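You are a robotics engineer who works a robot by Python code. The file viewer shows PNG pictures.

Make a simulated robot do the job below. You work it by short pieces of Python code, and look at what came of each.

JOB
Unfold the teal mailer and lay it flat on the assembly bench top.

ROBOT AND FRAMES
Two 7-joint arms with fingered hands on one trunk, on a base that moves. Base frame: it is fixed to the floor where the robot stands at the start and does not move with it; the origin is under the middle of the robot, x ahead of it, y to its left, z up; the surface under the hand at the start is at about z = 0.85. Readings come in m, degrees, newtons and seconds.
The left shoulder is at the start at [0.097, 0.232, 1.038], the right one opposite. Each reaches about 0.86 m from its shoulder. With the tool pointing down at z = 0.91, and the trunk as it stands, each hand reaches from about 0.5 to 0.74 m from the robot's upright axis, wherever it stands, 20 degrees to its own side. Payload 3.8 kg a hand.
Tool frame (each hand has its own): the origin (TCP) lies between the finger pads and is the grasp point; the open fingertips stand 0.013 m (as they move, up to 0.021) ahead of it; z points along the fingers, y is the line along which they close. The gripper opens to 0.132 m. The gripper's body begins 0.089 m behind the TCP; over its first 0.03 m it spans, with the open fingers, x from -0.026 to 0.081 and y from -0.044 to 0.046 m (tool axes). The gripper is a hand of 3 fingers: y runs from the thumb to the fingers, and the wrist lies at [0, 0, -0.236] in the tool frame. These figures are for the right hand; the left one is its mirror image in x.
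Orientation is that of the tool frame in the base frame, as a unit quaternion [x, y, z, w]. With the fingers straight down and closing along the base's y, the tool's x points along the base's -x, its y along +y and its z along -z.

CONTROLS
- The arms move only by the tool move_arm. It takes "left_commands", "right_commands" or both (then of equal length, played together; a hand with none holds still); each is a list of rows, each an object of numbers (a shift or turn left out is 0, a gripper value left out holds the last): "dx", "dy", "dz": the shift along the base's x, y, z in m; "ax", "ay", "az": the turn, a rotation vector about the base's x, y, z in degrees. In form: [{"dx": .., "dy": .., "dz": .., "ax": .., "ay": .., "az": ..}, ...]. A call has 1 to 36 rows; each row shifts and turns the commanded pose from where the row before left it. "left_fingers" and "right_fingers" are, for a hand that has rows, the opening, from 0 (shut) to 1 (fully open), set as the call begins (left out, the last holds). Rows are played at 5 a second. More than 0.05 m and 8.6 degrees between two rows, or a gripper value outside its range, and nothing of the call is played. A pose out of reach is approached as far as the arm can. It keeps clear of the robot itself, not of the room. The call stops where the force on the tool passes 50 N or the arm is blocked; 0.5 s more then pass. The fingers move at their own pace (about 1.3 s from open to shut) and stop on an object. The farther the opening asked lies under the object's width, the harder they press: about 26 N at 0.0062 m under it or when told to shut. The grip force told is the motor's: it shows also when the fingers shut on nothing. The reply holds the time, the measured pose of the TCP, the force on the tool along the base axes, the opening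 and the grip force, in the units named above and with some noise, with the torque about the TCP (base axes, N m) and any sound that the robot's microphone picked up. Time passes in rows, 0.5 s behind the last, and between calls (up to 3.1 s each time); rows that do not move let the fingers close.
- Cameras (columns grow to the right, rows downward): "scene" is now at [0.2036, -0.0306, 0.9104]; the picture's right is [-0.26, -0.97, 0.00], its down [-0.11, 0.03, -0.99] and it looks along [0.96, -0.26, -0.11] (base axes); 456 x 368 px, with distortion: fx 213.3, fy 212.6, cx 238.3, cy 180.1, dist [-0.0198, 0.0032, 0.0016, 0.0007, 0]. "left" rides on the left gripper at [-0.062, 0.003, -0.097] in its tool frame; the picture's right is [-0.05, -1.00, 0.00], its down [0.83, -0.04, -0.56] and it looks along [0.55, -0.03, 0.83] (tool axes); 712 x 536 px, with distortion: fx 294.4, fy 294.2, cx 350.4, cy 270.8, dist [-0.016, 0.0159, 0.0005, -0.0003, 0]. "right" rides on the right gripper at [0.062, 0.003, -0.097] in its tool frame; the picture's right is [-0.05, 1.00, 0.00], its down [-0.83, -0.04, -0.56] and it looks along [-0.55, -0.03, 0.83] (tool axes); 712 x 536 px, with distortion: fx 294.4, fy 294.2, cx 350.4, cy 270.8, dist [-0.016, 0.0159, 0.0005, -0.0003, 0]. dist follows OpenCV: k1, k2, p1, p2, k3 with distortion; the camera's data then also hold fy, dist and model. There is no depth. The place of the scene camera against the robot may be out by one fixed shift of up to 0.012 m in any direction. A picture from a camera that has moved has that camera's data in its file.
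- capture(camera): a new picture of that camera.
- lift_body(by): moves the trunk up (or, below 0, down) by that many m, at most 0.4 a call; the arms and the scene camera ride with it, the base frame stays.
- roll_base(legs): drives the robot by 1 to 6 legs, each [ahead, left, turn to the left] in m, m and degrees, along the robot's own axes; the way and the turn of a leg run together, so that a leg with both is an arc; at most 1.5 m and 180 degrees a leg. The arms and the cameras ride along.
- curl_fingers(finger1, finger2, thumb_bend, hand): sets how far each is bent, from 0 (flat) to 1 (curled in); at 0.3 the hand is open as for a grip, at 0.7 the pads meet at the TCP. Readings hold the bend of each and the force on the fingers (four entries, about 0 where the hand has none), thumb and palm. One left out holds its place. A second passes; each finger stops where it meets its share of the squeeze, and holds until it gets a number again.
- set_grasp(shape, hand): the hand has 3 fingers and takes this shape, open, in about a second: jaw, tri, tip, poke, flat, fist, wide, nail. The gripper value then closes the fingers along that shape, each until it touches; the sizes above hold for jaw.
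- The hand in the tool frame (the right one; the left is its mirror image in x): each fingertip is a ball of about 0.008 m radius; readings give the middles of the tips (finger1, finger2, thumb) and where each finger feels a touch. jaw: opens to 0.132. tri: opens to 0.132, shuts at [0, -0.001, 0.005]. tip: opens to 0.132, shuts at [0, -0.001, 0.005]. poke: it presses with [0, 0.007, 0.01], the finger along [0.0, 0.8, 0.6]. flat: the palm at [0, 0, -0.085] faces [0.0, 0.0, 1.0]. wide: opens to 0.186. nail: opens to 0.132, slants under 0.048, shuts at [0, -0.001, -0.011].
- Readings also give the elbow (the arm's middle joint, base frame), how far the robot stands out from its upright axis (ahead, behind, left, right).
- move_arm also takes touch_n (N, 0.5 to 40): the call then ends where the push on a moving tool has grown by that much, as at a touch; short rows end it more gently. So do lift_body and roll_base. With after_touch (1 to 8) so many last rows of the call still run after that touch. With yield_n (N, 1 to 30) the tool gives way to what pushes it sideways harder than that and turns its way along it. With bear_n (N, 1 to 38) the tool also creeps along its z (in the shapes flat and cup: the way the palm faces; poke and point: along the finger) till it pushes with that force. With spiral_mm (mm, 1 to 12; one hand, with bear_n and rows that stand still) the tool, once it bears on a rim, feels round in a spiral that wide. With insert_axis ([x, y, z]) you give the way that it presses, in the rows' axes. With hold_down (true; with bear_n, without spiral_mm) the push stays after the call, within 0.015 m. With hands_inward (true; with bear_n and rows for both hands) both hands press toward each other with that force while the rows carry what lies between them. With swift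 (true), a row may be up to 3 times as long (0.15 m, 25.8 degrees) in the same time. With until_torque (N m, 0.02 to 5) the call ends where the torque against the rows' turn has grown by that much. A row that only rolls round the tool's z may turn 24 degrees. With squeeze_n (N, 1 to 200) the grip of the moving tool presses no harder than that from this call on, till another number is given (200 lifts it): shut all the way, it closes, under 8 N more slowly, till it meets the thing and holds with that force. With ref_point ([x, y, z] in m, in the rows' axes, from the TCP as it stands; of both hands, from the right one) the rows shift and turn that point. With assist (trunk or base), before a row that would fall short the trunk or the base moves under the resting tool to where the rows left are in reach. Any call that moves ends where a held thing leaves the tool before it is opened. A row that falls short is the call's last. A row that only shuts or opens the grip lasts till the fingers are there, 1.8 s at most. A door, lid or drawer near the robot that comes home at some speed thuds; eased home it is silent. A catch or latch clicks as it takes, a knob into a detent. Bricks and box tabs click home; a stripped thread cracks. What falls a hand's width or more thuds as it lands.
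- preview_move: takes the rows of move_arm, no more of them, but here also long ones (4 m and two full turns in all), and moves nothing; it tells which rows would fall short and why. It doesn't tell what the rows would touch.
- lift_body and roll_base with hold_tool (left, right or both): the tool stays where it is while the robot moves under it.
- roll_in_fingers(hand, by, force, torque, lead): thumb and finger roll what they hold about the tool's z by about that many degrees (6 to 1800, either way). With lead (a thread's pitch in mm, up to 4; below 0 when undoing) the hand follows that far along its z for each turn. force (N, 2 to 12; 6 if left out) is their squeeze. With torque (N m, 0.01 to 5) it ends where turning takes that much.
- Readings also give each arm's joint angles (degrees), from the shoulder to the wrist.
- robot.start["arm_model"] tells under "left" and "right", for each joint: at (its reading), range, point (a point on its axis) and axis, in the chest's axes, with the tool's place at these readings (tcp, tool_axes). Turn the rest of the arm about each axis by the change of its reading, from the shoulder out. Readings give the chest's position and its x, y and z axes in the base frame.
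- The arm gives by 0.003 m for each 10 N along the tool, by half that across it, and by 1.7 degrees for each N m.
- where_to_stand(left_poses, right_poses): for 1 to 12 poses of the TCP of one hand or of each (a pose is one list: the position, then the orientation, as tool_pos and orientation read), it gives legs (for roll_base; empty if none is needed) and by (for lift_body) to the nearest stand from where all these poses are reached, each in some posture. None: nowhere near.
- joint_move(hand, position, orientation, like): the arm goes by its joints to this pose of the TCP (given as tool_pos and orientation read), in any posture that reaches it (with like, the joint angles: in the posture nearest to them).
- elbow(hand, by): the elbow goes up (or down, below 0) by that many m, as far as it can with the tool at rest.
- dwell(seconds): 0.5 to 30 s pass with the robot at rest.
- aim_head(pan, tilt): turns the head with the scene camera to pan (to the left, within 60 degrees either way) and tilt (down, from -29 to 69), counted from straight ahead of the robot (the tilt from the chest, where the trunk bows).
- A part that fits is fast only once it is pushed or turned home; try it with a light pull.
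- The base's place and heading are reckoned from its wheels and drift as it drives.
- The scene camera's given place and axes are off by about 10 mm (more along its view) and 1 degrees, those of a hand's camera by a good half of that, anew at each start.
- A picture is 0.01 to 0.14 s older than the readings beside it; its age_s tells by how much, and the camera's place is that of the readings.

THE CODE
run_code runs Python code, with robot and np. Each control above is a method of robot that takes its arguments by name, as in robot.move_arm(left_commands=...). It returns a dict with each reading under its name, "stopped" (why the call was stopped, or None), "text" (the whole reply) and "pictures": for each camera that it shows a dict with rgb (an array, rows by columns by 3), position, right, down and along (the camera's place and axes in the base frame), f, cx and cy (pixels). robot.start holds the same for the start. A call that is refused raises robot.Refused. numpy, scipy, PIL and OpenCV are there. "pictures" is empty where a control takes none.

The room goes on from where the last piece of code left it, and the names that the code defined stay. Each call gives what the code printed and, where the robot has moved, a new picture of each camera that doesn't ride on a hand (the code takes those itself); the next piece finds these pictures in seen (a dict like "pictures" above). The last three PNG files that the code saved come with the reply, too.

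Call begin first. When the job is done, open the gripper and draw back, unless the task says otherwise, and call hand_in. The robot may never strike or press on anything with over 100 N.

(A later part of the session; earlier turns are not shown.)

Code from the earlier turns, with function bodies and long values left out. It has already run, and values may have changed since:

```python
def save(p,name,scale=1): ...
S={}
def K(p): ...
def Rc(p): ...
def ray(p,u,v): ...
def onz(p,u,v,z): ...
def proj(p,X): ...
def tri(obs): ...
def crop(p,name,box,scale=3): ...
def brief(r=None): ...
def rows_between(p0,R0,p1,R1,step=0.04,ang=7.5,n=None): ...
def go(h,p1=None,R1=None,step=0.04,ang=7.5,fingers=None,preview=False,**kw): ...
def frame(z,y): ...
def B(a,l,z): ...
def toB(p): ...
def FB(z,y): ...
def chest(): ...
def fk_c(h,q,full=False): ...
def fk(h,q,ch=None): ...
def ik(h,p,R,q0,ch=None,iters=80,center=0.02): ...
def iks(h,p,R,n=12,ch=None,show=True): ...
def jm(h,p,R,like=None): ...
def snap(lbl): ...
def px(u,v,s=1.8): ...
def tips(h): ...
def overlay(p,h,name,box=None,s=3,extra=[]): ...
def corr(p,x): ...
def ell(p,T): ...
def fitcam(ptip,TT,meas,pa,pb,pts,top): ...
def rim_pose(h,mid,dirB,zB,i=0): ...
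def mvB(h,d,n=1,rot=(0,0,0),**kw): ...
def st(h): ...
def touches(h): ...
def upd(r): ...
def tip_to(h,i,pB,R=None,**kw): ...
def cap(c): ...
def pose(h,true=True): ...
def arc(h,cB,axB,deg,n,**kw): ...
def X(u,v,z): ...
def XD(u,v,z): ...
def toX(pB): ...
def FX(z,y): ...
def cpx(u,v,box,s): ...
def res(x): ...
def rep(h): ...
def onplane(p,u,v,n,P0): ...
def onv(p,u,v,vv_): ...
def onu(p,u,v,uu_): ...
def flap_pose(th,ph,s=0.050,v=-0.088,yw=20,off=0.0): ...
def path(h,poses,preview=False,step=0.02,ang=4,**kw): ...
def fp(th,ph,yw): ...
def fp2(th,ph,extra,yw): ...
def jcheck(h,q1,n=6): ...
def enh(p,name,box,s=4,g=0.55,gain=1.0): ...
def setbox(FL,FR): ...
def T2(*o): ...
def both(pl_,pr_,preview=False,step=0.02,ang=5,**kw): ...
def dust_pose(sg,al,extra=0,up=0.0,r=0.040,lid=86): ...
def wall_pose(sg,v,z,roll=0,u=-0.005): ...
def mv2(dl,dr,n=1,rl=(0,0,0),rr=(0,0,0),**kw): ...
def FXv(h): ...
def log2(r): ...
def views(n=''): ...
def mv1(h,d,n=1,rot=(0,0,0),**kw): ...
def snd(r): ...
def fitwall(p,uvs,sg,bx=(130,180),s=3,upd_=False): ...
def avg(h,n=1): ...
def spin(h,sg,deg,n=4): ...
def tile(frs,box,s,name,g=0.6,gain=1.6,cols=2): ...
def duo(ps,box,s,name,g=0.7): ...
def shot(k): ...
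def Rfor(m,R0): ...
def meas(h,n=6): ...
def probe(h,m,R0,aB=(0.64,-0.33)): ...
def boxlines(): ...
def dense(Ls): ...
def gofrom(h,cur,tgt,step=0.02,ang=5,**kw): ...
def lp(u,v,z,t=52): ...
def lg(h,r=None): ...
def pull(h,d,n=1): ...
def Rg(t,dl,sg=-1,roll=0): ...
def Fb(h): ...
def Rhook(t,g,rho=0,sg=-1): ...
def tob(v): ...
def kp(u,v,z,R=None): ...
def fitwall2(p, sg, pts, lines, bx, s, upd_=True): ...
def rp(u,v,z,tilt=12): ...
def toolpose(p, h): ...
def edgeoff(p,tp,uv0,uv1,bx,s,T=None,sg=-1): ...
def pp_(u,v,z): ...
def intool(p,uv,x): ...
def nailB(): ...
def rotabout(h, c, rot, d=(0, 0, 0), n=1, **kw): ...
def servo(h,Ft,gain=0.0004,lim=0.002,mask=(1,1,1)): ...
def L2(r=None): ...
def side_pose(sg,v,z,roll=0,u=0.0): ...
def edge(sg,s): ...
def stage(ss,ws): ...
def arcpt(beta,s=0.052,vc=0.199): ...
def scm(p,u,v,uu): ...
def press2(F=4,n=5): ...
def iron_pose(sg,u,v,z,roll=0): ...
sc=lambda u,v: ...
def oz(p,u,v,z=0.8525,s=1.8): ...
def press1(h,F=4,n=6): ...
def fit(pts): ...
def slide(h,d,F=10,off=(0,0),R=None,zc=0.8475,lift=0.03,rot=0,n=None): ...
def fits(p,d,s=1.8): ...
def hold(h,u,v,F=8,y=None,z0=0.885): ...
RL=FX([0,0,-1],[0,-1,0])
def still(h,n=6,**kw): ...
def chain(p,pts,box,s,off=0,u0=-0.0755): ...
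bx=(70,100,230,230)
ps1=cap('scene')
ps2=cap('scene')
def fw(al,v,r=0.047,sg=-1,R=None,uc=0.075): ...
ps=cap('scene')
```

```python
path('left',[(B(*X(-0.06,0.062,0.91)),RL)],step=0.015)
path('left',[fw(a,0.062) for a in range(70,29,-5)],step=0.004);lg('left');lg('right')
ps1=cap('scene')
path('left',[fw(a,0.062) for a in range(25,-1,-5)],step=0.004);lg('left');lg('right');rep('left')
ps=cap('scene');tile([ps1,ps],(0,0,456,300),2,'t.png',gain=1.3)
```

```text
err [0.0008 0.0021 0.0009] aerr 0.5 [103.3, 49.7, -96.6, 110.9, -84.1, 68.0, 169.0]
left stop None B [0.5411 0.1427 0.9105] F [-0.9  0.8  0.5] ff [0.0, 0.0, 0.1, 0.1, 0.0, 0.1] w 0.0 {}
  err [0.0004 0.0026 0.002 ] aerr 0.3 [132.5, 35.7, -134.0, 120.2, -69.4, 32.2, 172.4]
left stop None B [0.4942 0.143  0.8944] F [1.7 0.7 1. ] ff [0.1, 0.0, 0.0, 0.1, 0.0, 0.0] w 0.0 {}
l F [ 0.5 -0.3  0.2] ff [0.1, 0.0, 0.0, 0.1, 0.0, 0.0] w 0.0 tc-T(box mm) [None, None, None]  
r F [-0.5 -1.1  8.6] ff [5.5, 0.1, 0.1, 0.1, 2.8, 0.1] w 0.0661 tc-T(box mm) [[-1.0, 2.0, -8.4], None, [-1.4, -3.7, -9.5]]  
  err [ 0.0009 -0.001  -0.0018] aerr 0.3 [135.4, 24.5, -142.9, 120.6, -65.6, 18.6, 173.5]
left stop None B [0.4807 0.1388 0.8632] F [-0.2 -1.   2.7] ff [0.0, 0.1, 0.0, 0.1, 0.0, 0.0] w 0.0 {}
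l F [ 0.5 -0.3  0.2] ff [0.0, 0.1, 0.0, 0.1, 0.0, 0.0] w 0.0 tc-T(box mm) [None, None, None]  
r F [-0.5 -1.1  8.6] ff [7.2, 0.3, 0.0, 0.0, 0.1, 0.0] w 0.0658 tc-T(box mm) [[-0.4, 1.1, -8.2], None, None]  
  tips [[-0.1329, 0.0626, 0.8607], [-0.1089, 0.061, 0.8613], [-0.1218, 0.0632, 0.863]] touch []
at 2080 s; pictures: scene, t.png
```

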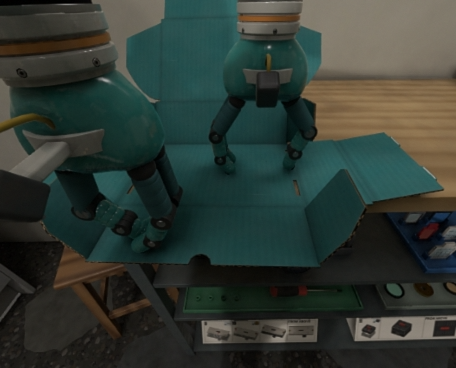

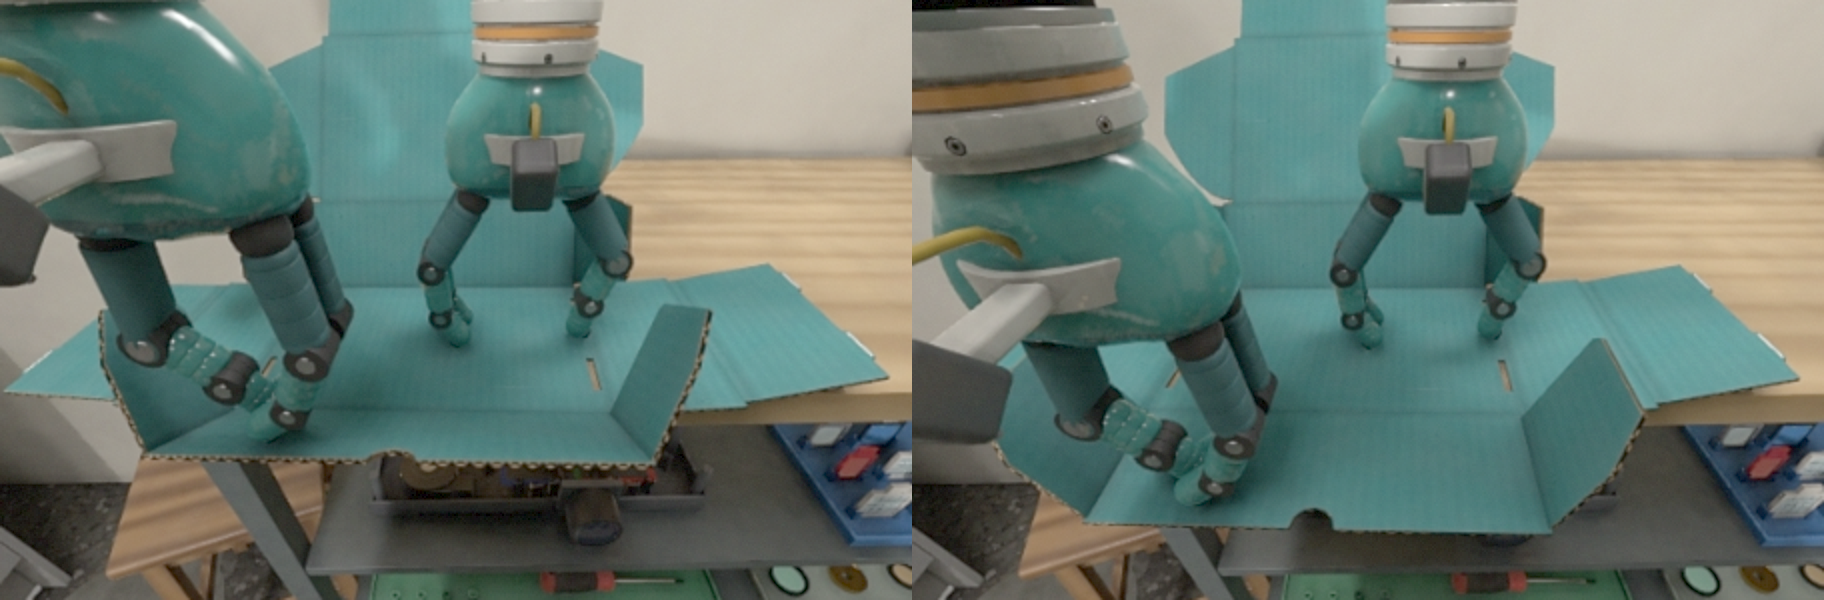

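```python
path('left',[fw(a,0.062,r=0.05) for a in range(-3,-16,-3)],step=0.004);lg('left');lg('right');rep('left')
still('left',6)
ps1=cap('scene')
def yawR(h,deg): # tool down, turned from the usual posture toward y=-u
    a=np.radians(deg);sg=1 if h=='right' else -1
    return FX([0,0,-1],[-np.sin(a),sg*np.cos(a),0])
path('left',[(B(*X(-0.115,0.062,0.90)),RL),(B(*X(-0.10,0.07,0.96)),RL),(B(*X(-0.08,0.16,0.98)),yawR('left',35))],step=0.015)
ps=cap('scene');tile([ps1,ps],(0,0,456,300),2,'t.png',gain=1.3)
pl=cap('left');pr=cap('right');save(pl,'l.png',1.5);save(pr,'r.png',1.5)
```

```text
err [-0.0019 -0.001   0.0002] aerr 0.4 [135.8, 21.7, -144.3, 121.0, -64.7, 16.2, 173.7]
left stop None B [0.4724 0.1398 0.8566] F [-0.1 -0.8  2.6] ff [0.1, 0.0, 0.0, 0.0, 0.0, 0.0] w 0.0 {}
l F [ 0.5 -0.3  0.2] ff [0.1, 0.0, 0.0, 0.0, 0.0, 0.0] w 0.0 tc-T(box mm) [None, None, None]  
r F [-0.5 -1.1  8.6] ff [6.5, 0.2, 0.1, 0.0, 1.6, 0.0] w 0.0658 tc-T(box mm) [[-0.4, 1.0, -8.7], None, [-1.6, -4.9, -8.1]]  
  tips [[-0.1403, 0.0626, 0.8527], [-0.1163, 0.0608, 0.8531], [-0.1292, 0.0632, 0.8549]] touch []
  err [-0.0001  0.0021 -0.0008] aerr 0.4 [130.7, 64.0, -125.7, 120.9, -67.5, 54.9, 118.0]
left stop None B [0.5222 0.2397 0.9788] F [ 0.   0.3 -0.9] ff [0.0, 0.1, 0.1, 0.0, 0.0, 0.0] w 0.0 {}
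at 2092 s; pictures: scene, t.png, l.png, r.png
```

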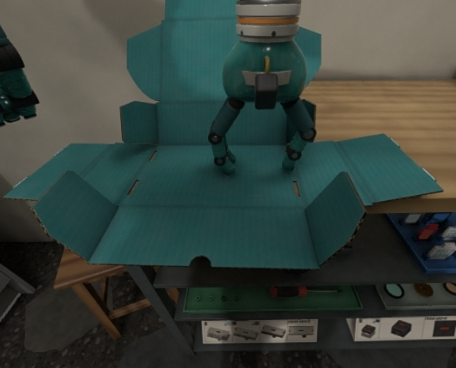

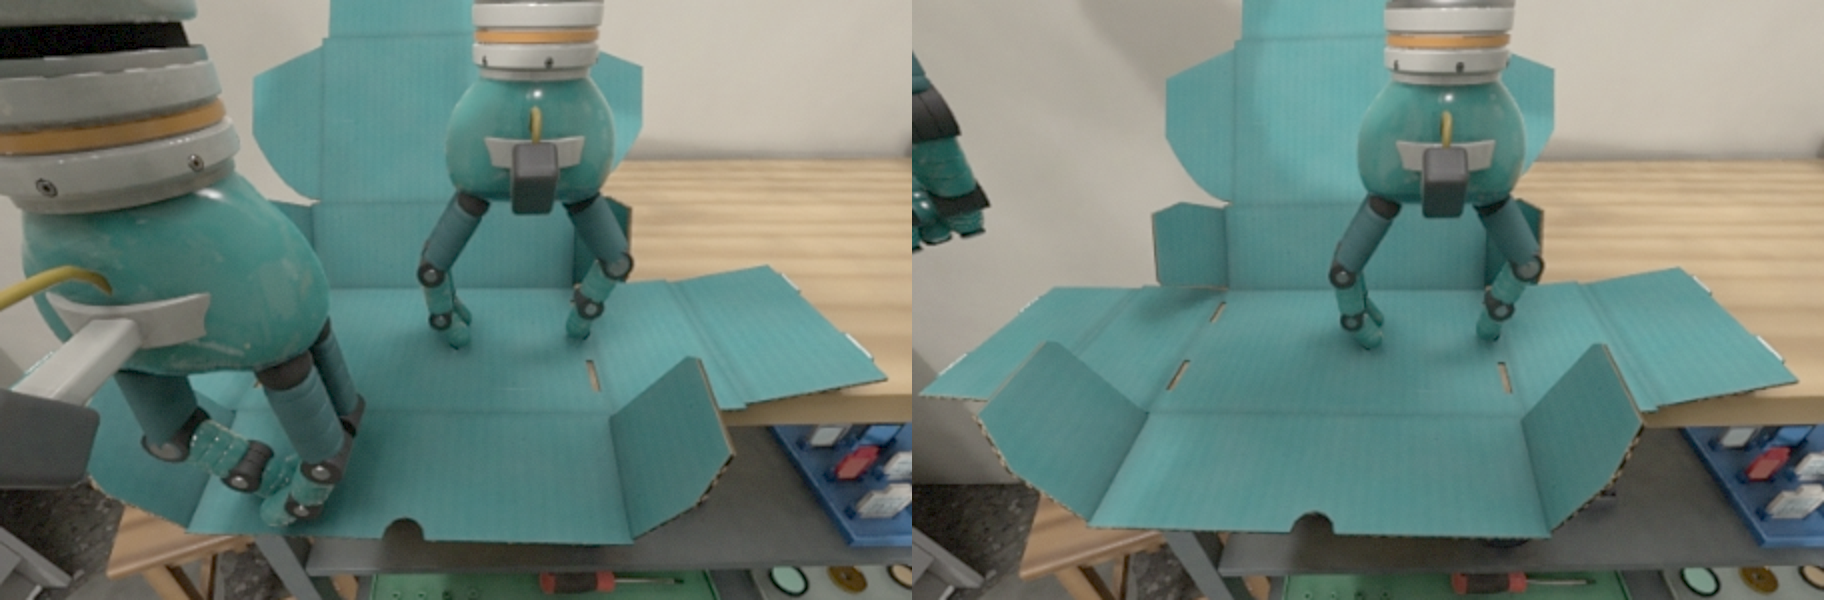

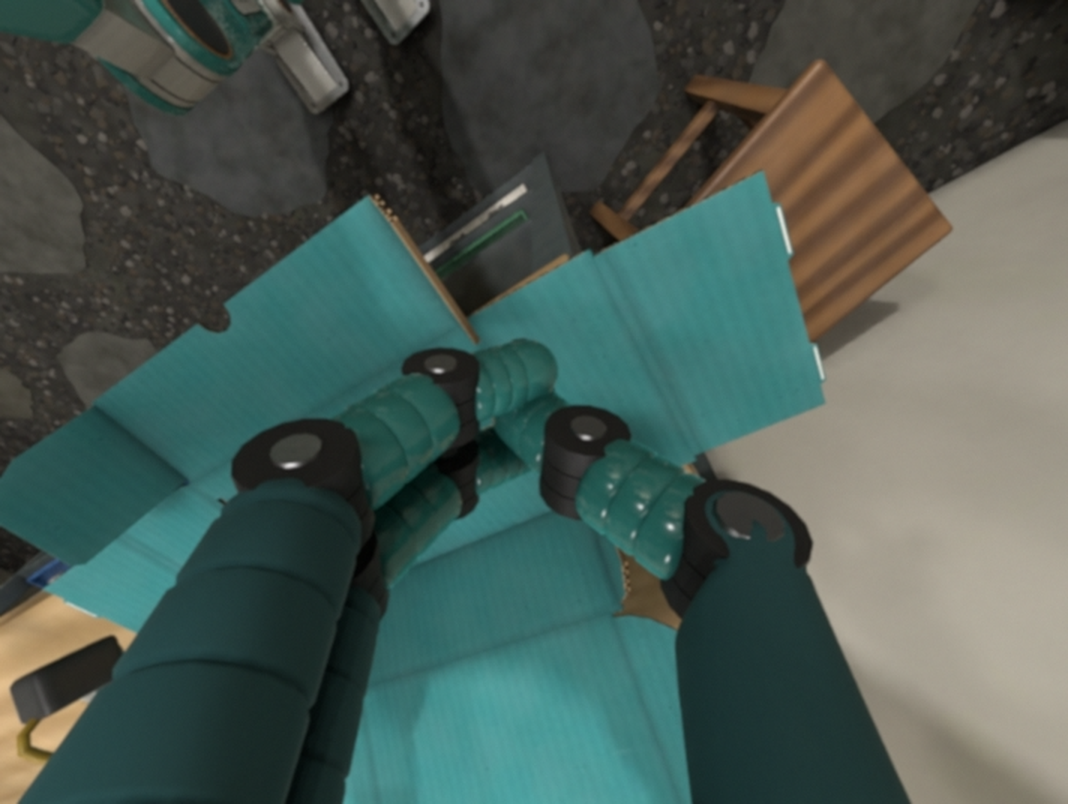

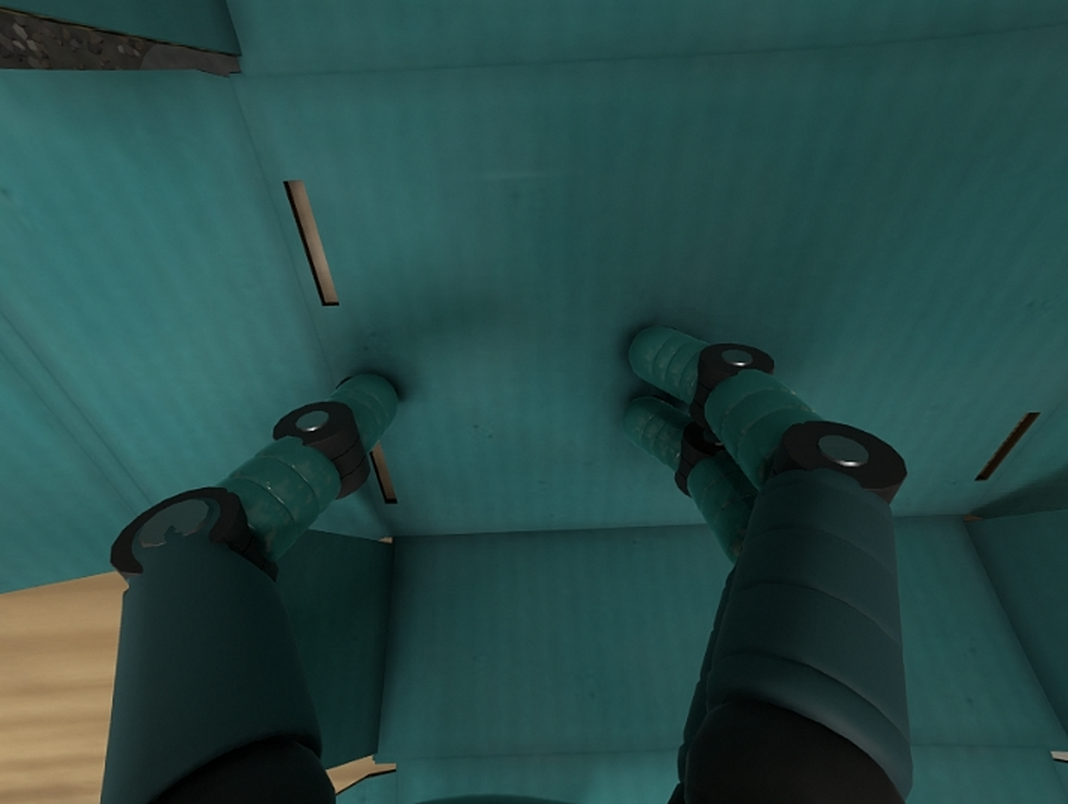

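```python
def ear(al,sg,u,r=0.048,yaw=20,h=None):
    h=h or ('left' if sg>0 else 'right')
    a=np.radians(al);d=np.array([sg*np.cos(a),np.sin(a)]);n=np.array([-sg*np.sin(a),np.cos(a)])
    P=np.array([sg*0.1135,0.8525])+r*d+(0.0095+0.012*np.sin(np.radians(yaw))*abs(np.sin(a)))*n
    R=yawR(h,yaw)
    return B(*X(u,P[0],P[1]))-R.apply([0,0,0.004]),R
R20=yawR('left',20)
path('left',[(B(*X(-0.103,0.085,0.97)),R20),(B(*X(-0.103,0.088,0.91)),R20)],step=0.015)
ps0=cap('scene')
path('left',[ear(a,1,-0.103) for a in range(80,-16,-5)],step=0.005);lg('left');lg('right');rep('left')
still('left',6)
ps1=cap('scene')
path('left',[(B(*X(-0.103,0.165,0.90)),R20),(B(*X(-0.06,0.20,0.98)),R20)],step=0.015)
ps=cap('scene');tile([ps0,ps1,ps],(0,60,320,330),2,'t.png',gain=1.3,cols=3)
```

```text
err [ 0.0005 -0.0031 -0.0004] aerr 0.3 [127.6, 45.0, -127.8, 121.2, -74.3, 41.4, 151.0]
left stop None B [0.4999 0.1632 0.9091] F [-0.8 -0.1 -0.2] ff [0.0, 0.0, 0.1, 0.0, 0.0, 0.0] w 0.0 {}
  err [0.0004 0.002  0.0007] aerr 0.3 [112.0, 58.1, -125.0, 122.5, -91.6, 46.1, 149.4]
left stop None B [0.5009 0.2422 0.8549] F [ 0.2 -0.6  0.6] ff [0.0, 0.1, 0.0, 0.1, 0.1, 0.1] w 0.0 {}
l F [-0.1 -0.   1.9] ff [0.0, 0.1, 0.0, 0.1, 0.1, 0.1] w 0.0 tc-T(box mm) [None, None, None]  
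r F [-0.4 -0.8  7.8] ff [5.6, 1.1, 0.0, 0.0, 3.3, 0.0] w 0.065 tc-T(box mm) [[-0.8, 0.9, -10.1], [-1.8, 2.7, -9.2], [-1.5, -4.5, -9.9]]  
  tips [[-0.1138, 0.1686, 0.8515], [-0.0922, 0.1607, 0.8512], [-0.1013, 0.1669, 0.8524]] touch []
  err [-0.0008  0.0006  0.0005] aerr 0.5 [124.3, 71.4, -119.8, 117.7, -70.7, 61.1, 127.2]
left stop None B [0.5422 0.2781 0.9793] F [0.3 0.3 0.1] ff [0.1, 0.0, 0.0, 0.1, 0.1, 0.1] w 0.0 {}
at 2107 s; pictures: scene, t.png
```

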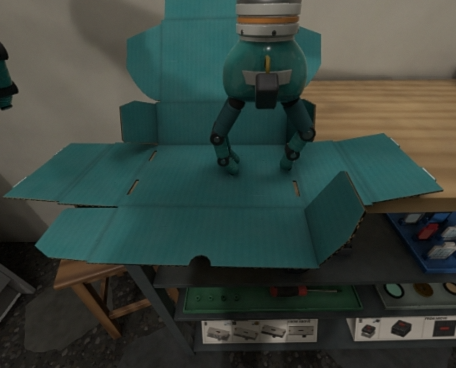

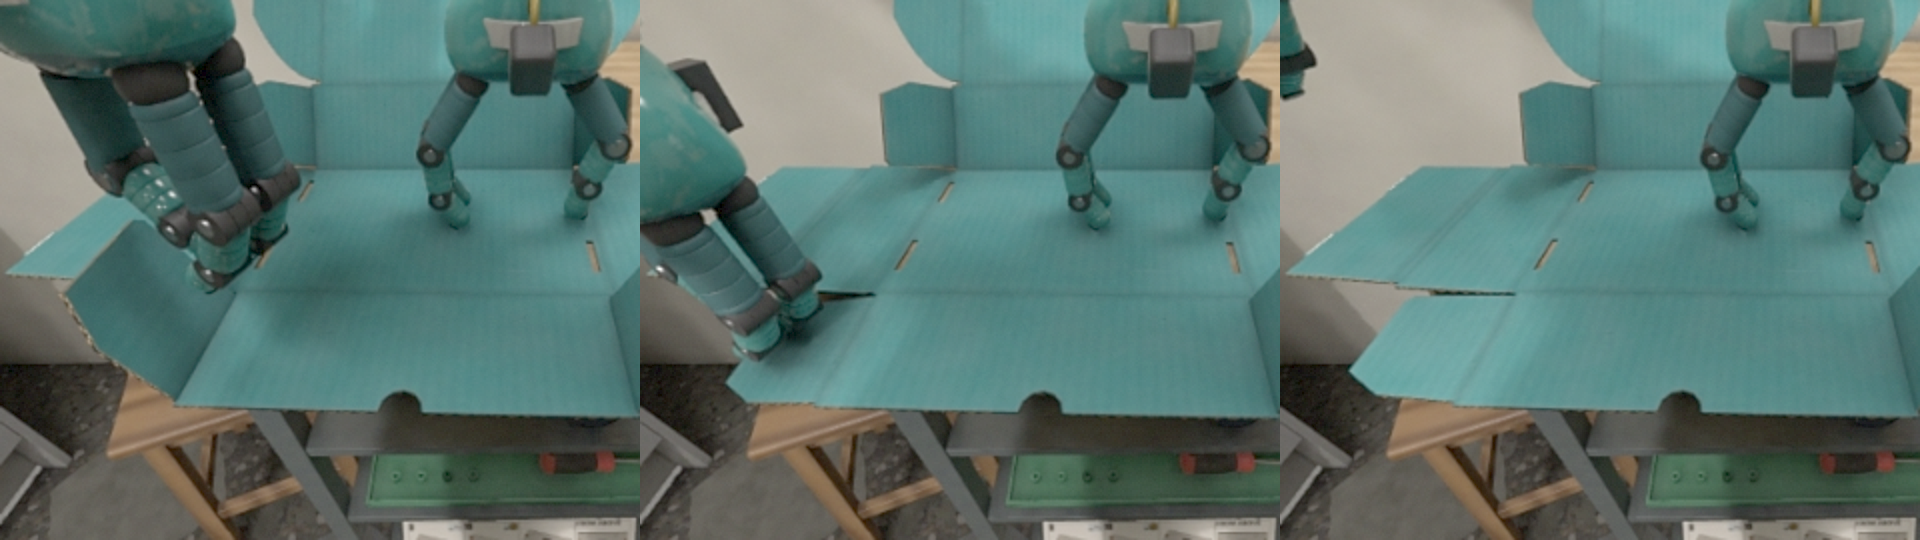

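```python
upd(robot.aim_head(pan=0,tilt=30))
R10=yawR('left',10)
def bw(al,v=0.062,r=0.047): return fw(al,v,r=r,sg=1,R=R10,uc=0.0755)
path('left',[(B(*X(0.0,0.09,0.98)),R10),(B(*X(0.045,0.065,0.96)),R10),(B(*X(0.055,0.062,0.912)),R10)],step=0.02)
path('left',[bw(a) for a in range(72,-1,-6)],preview=True)
ps0=cap('scene')
path('left',[bw(a) for a in range(72,39,-4)],step=0.002);lg('left');lg('right')
ps1=cap('scene');pr=cap('right')
tile([ps0,ps1],(0,0,456,300),2,'t.png',gain=1.3);save(pr,'r.png',1.2)
```

```text
err [ 0.0005 -0.     -0.0012] aerr 0.4 [112.4, 37.2, -114.0, 80.6, -62.6, 60.1, 133.1]
left stop None B [0.6566 0.1378 0.9096] F [-0.  -0.2  0.1] ff [0.1, 0.0, 0.0, 0.0, 0.0, 0.2] w 0.0 {}
13 every row is in reach
  err [0.     0.0003 0.0001] aerr 0.4 [107.8, 31.7, -112.0, 64.9, -60.5, 64.3, 124.8]
left stop None B [0.7015 0.1364 0.8994] F [0.  0.3 2.2] ff [0.0, 0.0, 0.0, 0.1, 0.1, 0.0] w 0.0 {}
l F [-0.1  0.1  0.1] ff [0.0, 0.0, 0.0, 0.1, 0.1, 0.0] w 0.0 tc-T(box mm) [None, None, None]  
r F [1.3 1.3 8.8] ff [5.6, 1.8, 0.0, 0.1, 2.2, 0.0] w 0.0657 tc-T(box mm) [[-0.1, 0.5, -9.0], [-1.7, 0.7, -9.0], [-0.8, -5.7, -10.8]]
at 2117 s; pictures: scene, t.png, r.png
```

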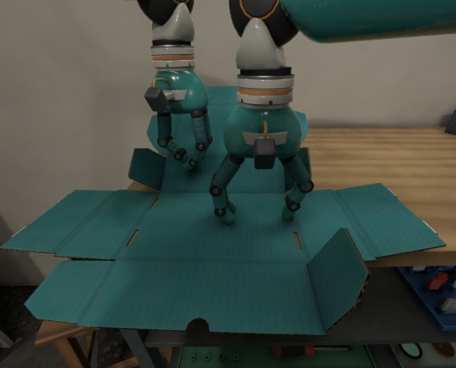

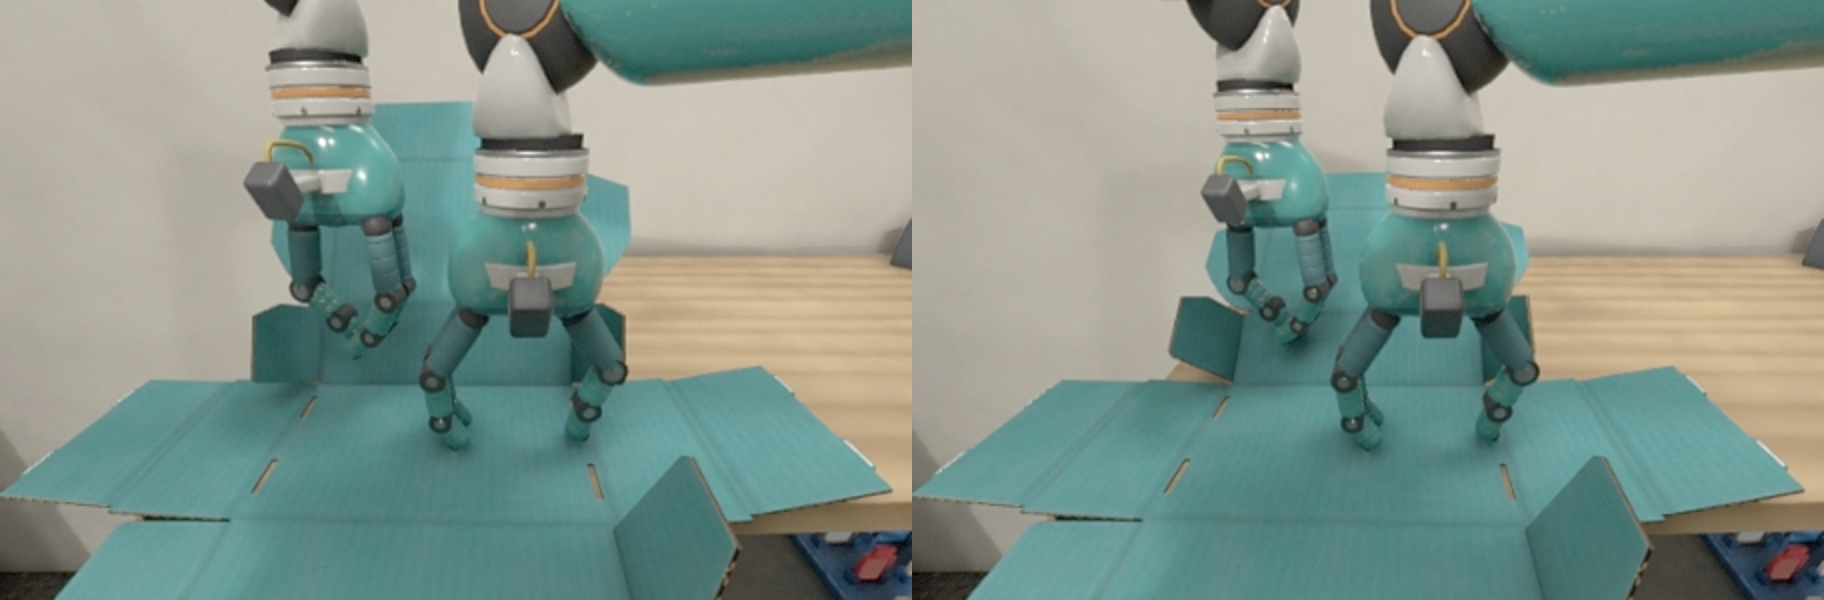

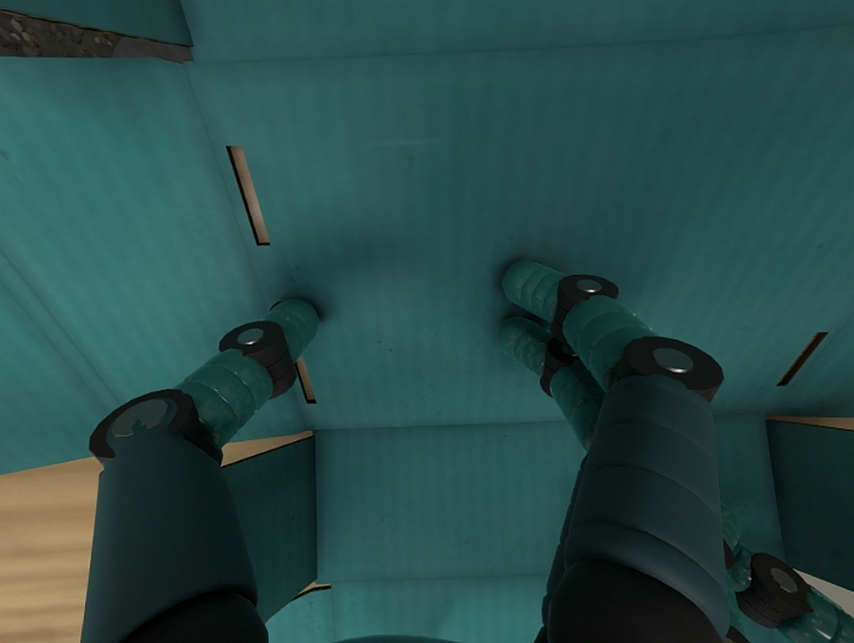

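```python
path('left',[bw(a) for a in range(36,3,-4)],step=0.002);lg('left');lg('right')
ps0=cap('scene')
r=path('left',[bw(0)],step=0.002);still('left',3)
press1('left',5,5);rep('left')
still('left',8)
ps1=cap('scene')
path('left',[(B(*X(0.10,0.062,0.90)),R10),(B(*X(0.06,0.10,1.0)),R10)],step=0.015)
ps=cap('scene');pl=cap('left')
tile([ps0,ps1,ps],(80,80,400,300),2,'t.png',gain=1.3,cols=3);save(pl,'l.png',1.8)
```

```text
err [-0.0016 -0.0004  0.0001] aerr 0.5 [103.3, 27.1, -111.5, 55.1, -60.7, 64.5, 119.8]
left stop None B [0.7227 0.1352 0.8696] F [-0.4  1.1  2.1] ff [0.1, 0.1, 0.0, 0.1, 0.0, 0.1] w 0.0 {}
l F [-0.1  0.1  0.1] ff [0.1, 0.1, 0.0, 0.1, 0.0, 0.1] w 0.0 tc-T(box mm) [None, None, None]  
r F [1.3 1.3 8.8] ff [8.9, 0.6, 0.0, 0.1, 0.0, 0.1] w 0.0652 tc-T(box mm) [[-0.4, 1.8, -9.1], [-2.0, 0.9, -9.2], None]  
  err [ 0.0024 -0.0005  0.0006] aerr 0.3 [102.6, 26.2, -111.2, 52.9, -60.3, 65.3, 118.6]
left stop None B [0.725  0.137  0.8658] F [0.3 0.1 2.1] ff [0.1, 0.0, 0.0, 0.0, 0.0, 0.1] w 0.0 {}
l F [ 0.6 -0.2  5.3] ff [0.1, 0.0, 0.1, 0.0, 0.0, 0.0] w 0.0 tc-T(box mm) [None, None, None]  
  tips [[0.1128, 0.062, 0.8628], [0.1361, 0.0581, 0.8615], [0.1243, 0.06, 0.8645]] touch []
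  err [ 0.      0.0019 -0.003 ] aerr 0.4 [118.5, 46.6, -111.0, 83.3, -59.7, 68.9, 128.8]
left stop None B [0.6612 0.1772 0.9967] F [-0.2 -0.9  0. ] ff [0.1, 0.0, 0.0, 0.0, 0.1, 0.1] w 0.0 {}
at 2133 s; pictures: scene, t.png, l.png
```

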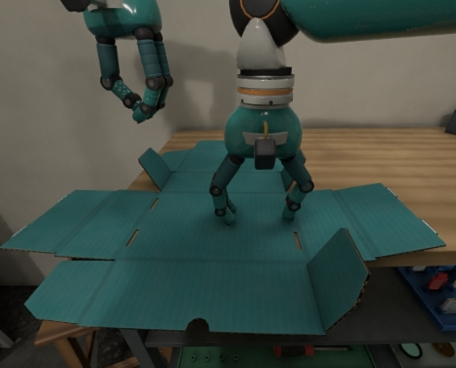

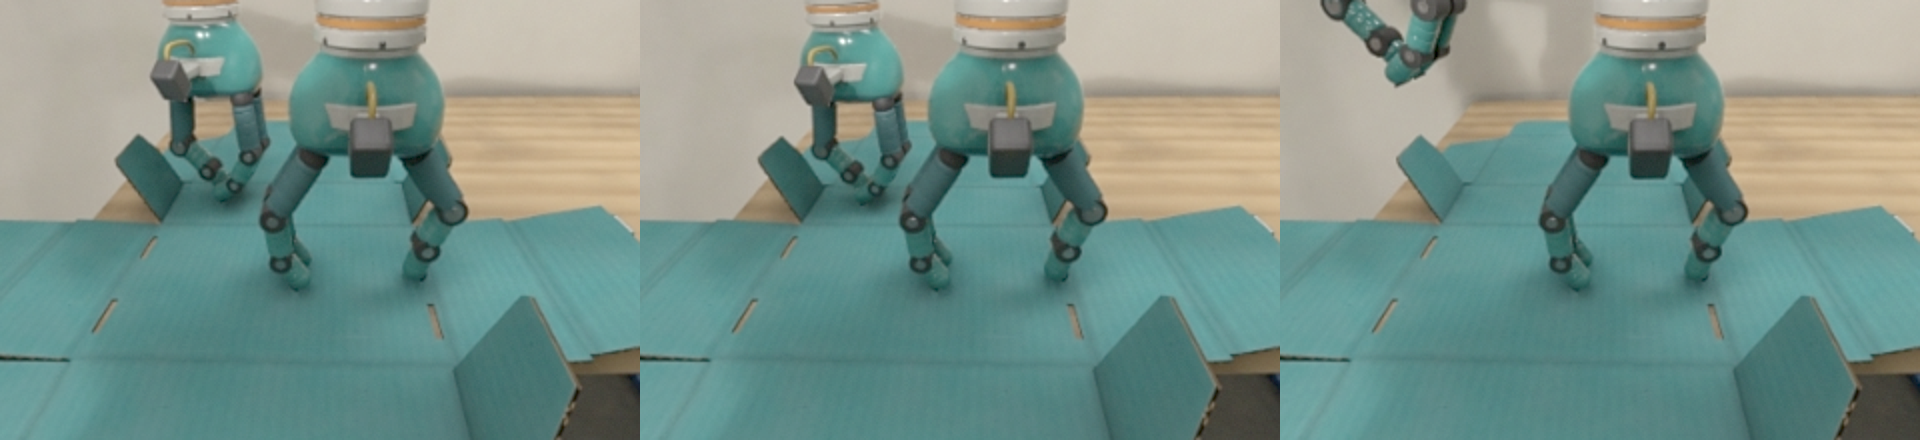

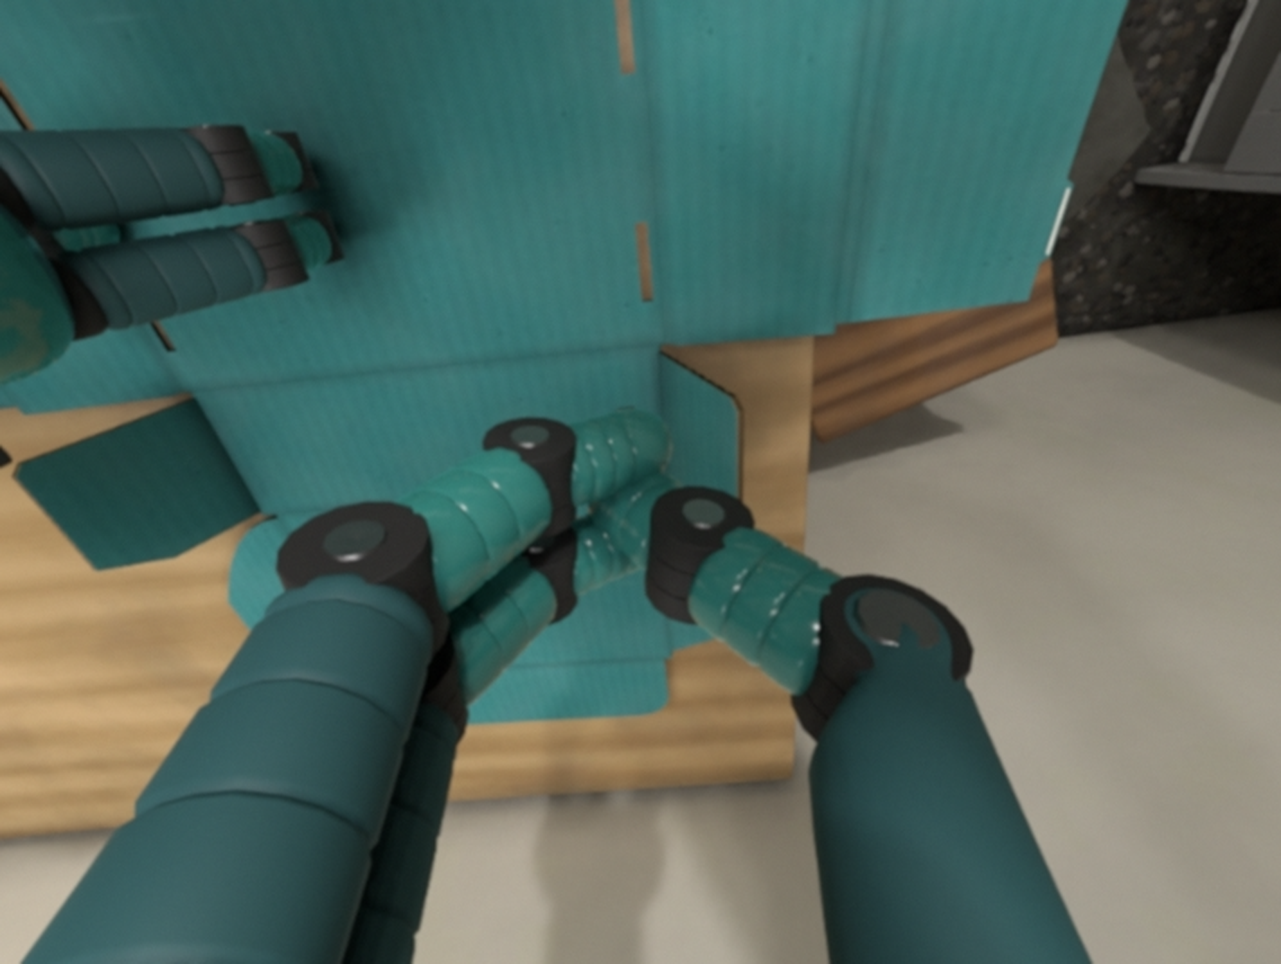

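```python
path('left',[(B(*X(0.02,0.27,1.0)),R20)],step=0.03)
mv1('right',(0,0,0.04),n=3)
upd(robot.set_grasp(shape='wide',hand='right'));still('right',5)
print(S['right_fingertips'])
slide('right',(0.0,0.08),off=(0.03,-0.02),lift=0.06,zc=0.848)
pr=cap('right');save(pr,'r.png',1.8);pl=cap('left');save(pl,'l.png',1.8)
```

```text
err [ 0.0005  0.0026 -0.0017] aerr 0.5 [118.5, 72.1, -115.2, 96.2, -65.6, 70.0, 106.3]
left stop None B [0.6234 0.3482 0.9987] F [-0.4 -0.5  0.2] ff [0.0, 0.0, 0.1, 0.0, 0.1, 0.0] w 0.0 {}
[[0.0122, 0.102, -0.0126], [-0.0117, 0.102, -0.0137], [-0.0005, -0.102, -0.0159]]
right stop None pos [ 0.623  -0.1042  0.8602] err [-0.0003  0.0014  0.0002] aerr 0.2 F [0.1, 0.1, 0.1] w 0.1861 0.0
right stop None pos [ 0.624  -0.1062  0.8463] err [ 0.0007 -0.0005 -0.0007] aerr 0.3 F [-0.5, 0.1, 1.1] w 0.1861 0.0
r F [-0.9  0.4 11.6] ff [4.5, 3.0, 0.1, 0.0, 4.1, 0.1] w 0.1856 tc-T(box mm) [[0.6, -0.6, -7.4], [-1.1, 0.2, -6.1], [-0.1, -0.1, -6.9]]  
r F [ 1.1 -1.6  9.3] ff [5.2, 1.9, 0.0, 0.1, 2.4, 0.0] w 0.1854 tc-T(box mm) [[-0.1, -0.9, -5.1], [-0.4, 0.5, -7.7], [0.3, -0.0, -7.8]]  []
at 2152 s; pictures: scene, r.png, l.png
```

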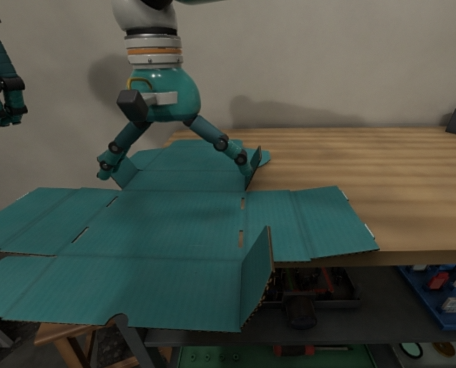

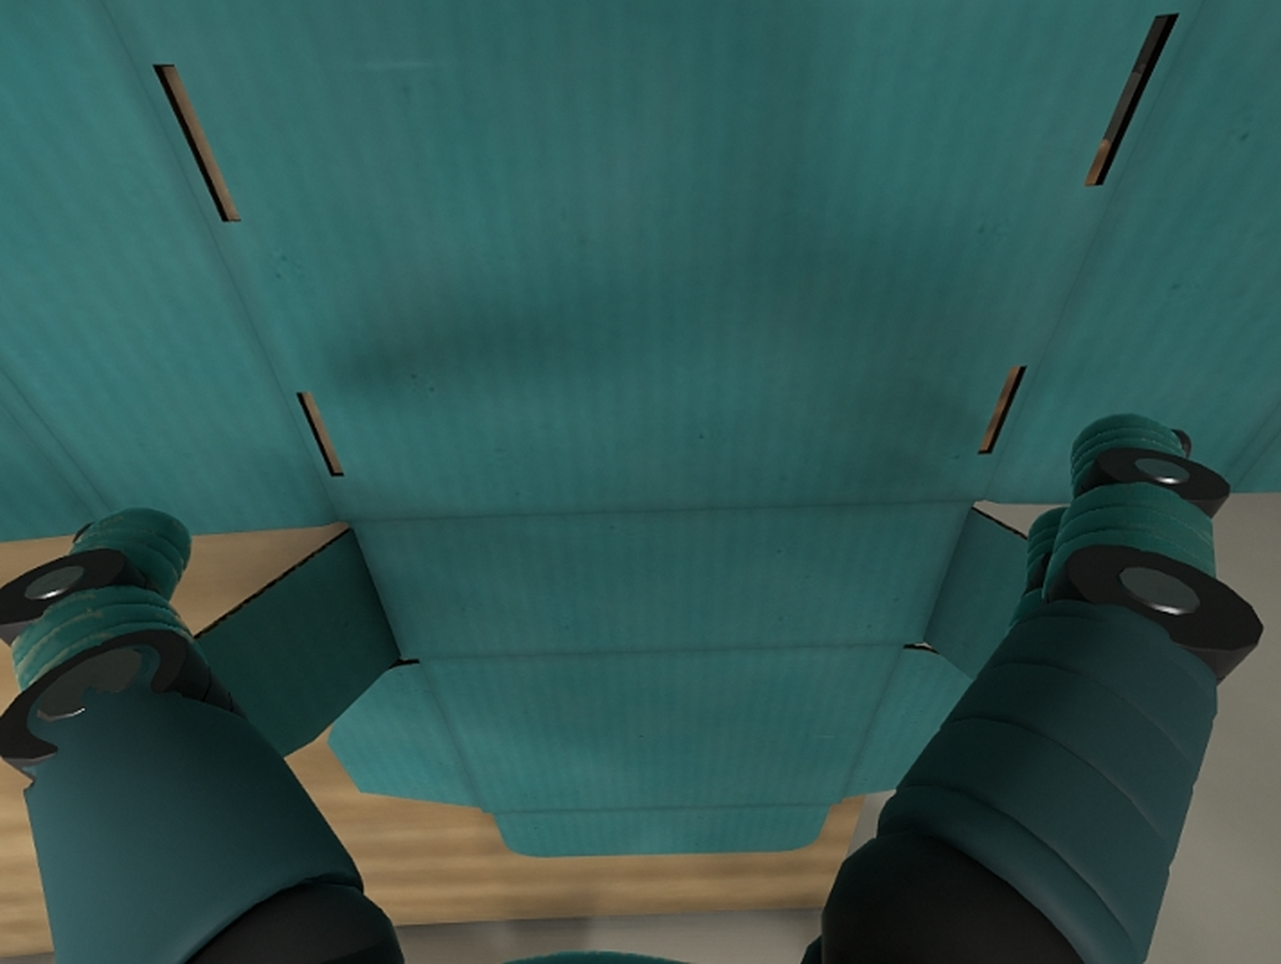

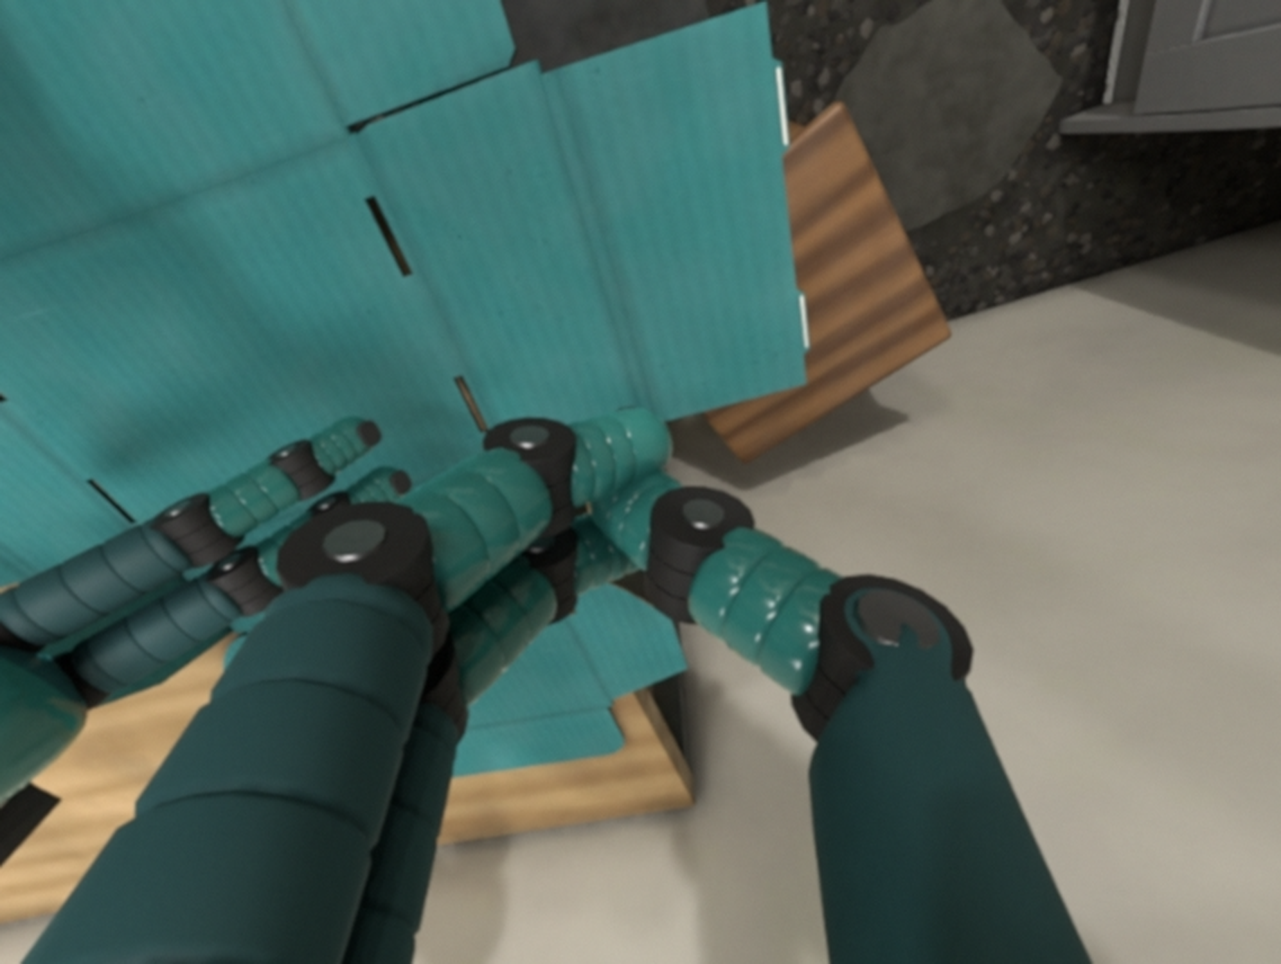

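```python
fits(pr,{'FR':[(164,65),(231,220)],'BR':[(303,393),(337,475)],'FL':[(1168,15),(1094,185)],'BL':[(1018,367),(985,453)]})
print('lid pts',[np.round(toX(oz(pr,*q)),3).tolist() for q in [(418,660),(905,647),(482,810),(840,802),(530,856),(800,850),(328,740),(362,792)]])
upd(robot.set_grasp(shape='jaw',hand='right'))
go('right',B(*X(0.02,-0.055,0.90)),FX([0,0,-1],[0,1,0]),fingers=0.6,step=0.01);still('right',6)
hold('right',0.02,-0.055)
upd(robot.aim_head(pan=15,tilt=30))
path('left',[(B(*X(0.10,0.12,0.99)),R20),(B(*X(0.107,0.085,0.97)),R20),(B(*X(0.107,0.088,0.91)),R20)],step=0.02)
path('left',[ear(a,1,0.107) for a in range(80,-16,-5)],preview=True)
ps0=cap('scene');save(ps0,'s.png',2)
```

```text
box [0.6033 0.1476] yaw -1.5 res mm [[-0.0, 1.1], [-0.2, 0.8], [0.1, 0.5], [0.7, 0.4], [0.9, -0.4], [0.3, -0.5], [-0.8, -1.1], [-0.8, -0.8]]
lid pts [[0.157, -0.11, 0.852], [0.154, 0.109, 0.852], [0.3, -0.109, 0.852], [0.295, 0.107, 0.852], [0.365, -0.089, 0.852], [0.359, 0.092, 0.852], [0.221, -0.176, 0.852], [0.276, -0.176, 0.852]]
right stop None pos [ 0.6237 -0.069   0.8963] err [-0.0012 -0.0002 -0.0037] aerr 0.5 F [-0.4, -0.4, -0.2] w 0.0813 2.4
right stop None pos [ 0.6251 -0.0689  0.8874] err [ 0.0002 -0.0001  0.0024] aerr 0.2 F [0.0, -0.6, -0.1] w 0.0782 0.1
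right stop None pos [ 0.6265 -0.0695  0.8671] err [ 0.0016 -0.0008  0.0006] aerr 0.3 F [-0.3, -1.3, 6.5] w 0.0777 0.0
r F [-0.8 -1.8  9. ] ff [6.6, 2.0, 0.0, 0.1, 0.5, 0.0] w 0.0793 tc-T(box mm) [[0.7, 0.8, -8.1], [0.8, 2.2, -8.0], [0.7, -5.3, -9.3]]  
  tips [[0.0093, -0.0067, 0.8621], [0.0327, -0.0075, 0.8622], [0.0215, -0.1029, 0.8633]] touch [[0.0099, -0.0059, 0.854], [0.0334, -0.0053, 0.8542], [0.0222, -0.1083, 0.8539]]
  err [ 0.0008 -0.0026  0.0002] aerr 0.2 [106.8, 43.5, -112.0, 68.9, -62.3, 65.1, 106.9]
left stop None B [0.7123 0.2304 0.9097] F [-0.7 -0.7  0.3] ff [0.0, 0.1, 0.1, 0.0, 0.0, 0.0] w 0.0 {}
21 every row is in reach
at 2163 s; pictures: scene, s.png
```

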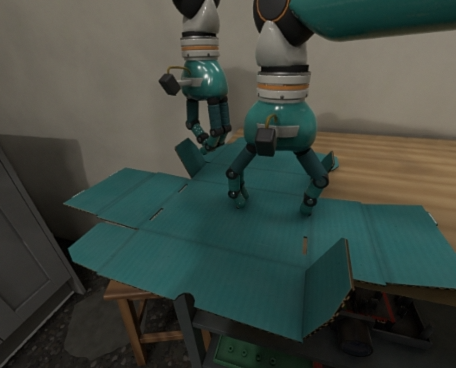

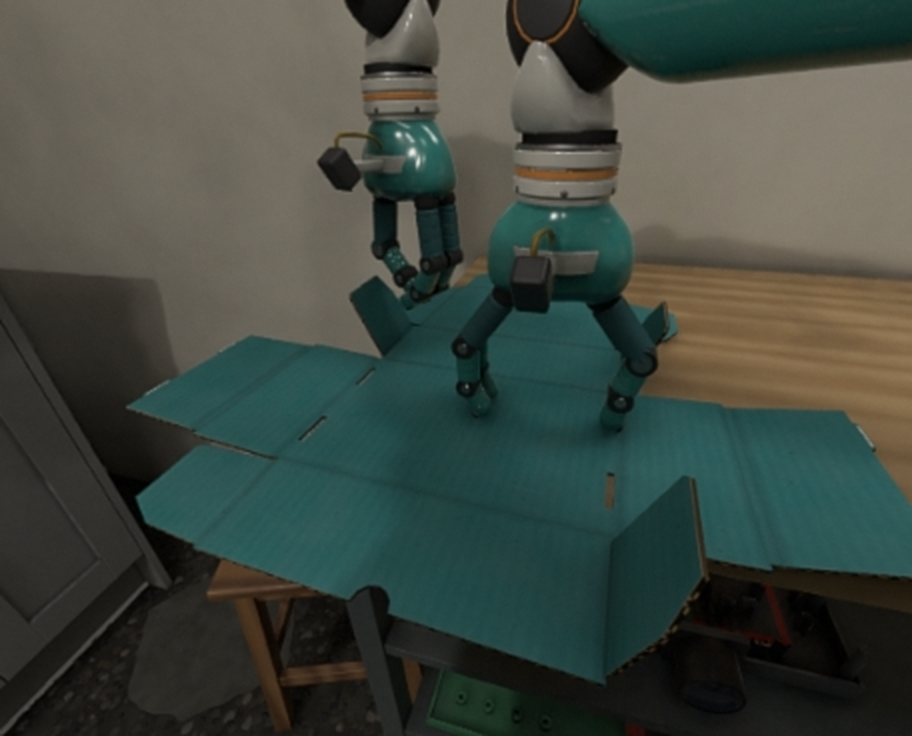

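```python
path('left',[ear(a,1,0.107) for a in range(80,-16,-5)],step=0.004);lg('left');lg('right');rep('left')
still('left',6)
ps1=cap('scene')
path('left',[(B(*X(0.107,0.165,0.90)),R20),(B(*X(0.04,0.20,0.97)),R20)],step=0.015)
ps=cap('scene');tile([ps0,ps1,ps],(50,110,260,290),3,'t.png',gain=1.3,cols=3);pl=cap('left');save(pl,'l.png',1.5)
```

```text
err [-0.0013 -0.0001  0.001 ] aerr 0.2 [99.1, 48.6, -112.7, 66.7, -64.6, 60.6, 98.3]
left stop None B [0.7137 0.3084 0.8546] F [0.  0.6 2.1] ff [0.1, 0.0, 0.0, 0.0, 0.0, 0.0] w 0.0 {}
l F [-0.3 -0.4  0.3] ff [0.1, 0.0, 0.0, 0.0, 0.0, 0.0] w 0.0 tc-T(box mm) [None, None, None]  
r F [-0.8 -1.8  9. ] ff [1.3, 6.3, 0.1, 0.0, 0.9, 0.0] w 0.077 tc-T(box mm) [[0.3, 2.7, -8.8], [-0.9, 2.3, -7.9], [-2.0, -5.0, -8.5]]  
  tips [[0.0933, 0.1667, 0.8523], [0.1171, 0.1588, 0.8528], [0.1059, 0.1635, 0.8549]] touch []
  err [-0.0004  0.0001 -0.0032] aerr 0.5 [113.4, 67.2, -115.5, 89.6, -65.0, 66.2, 103.3]
left stop None B [0.6483 0.3471 0.9647] F [0.4 0.7 0.9] ff [0.0, 0.0, 0.0, 0.0, 0.0, 0.1] w 0.0 {}
at 2179 s; pictures: scene, t.png, l.png
```

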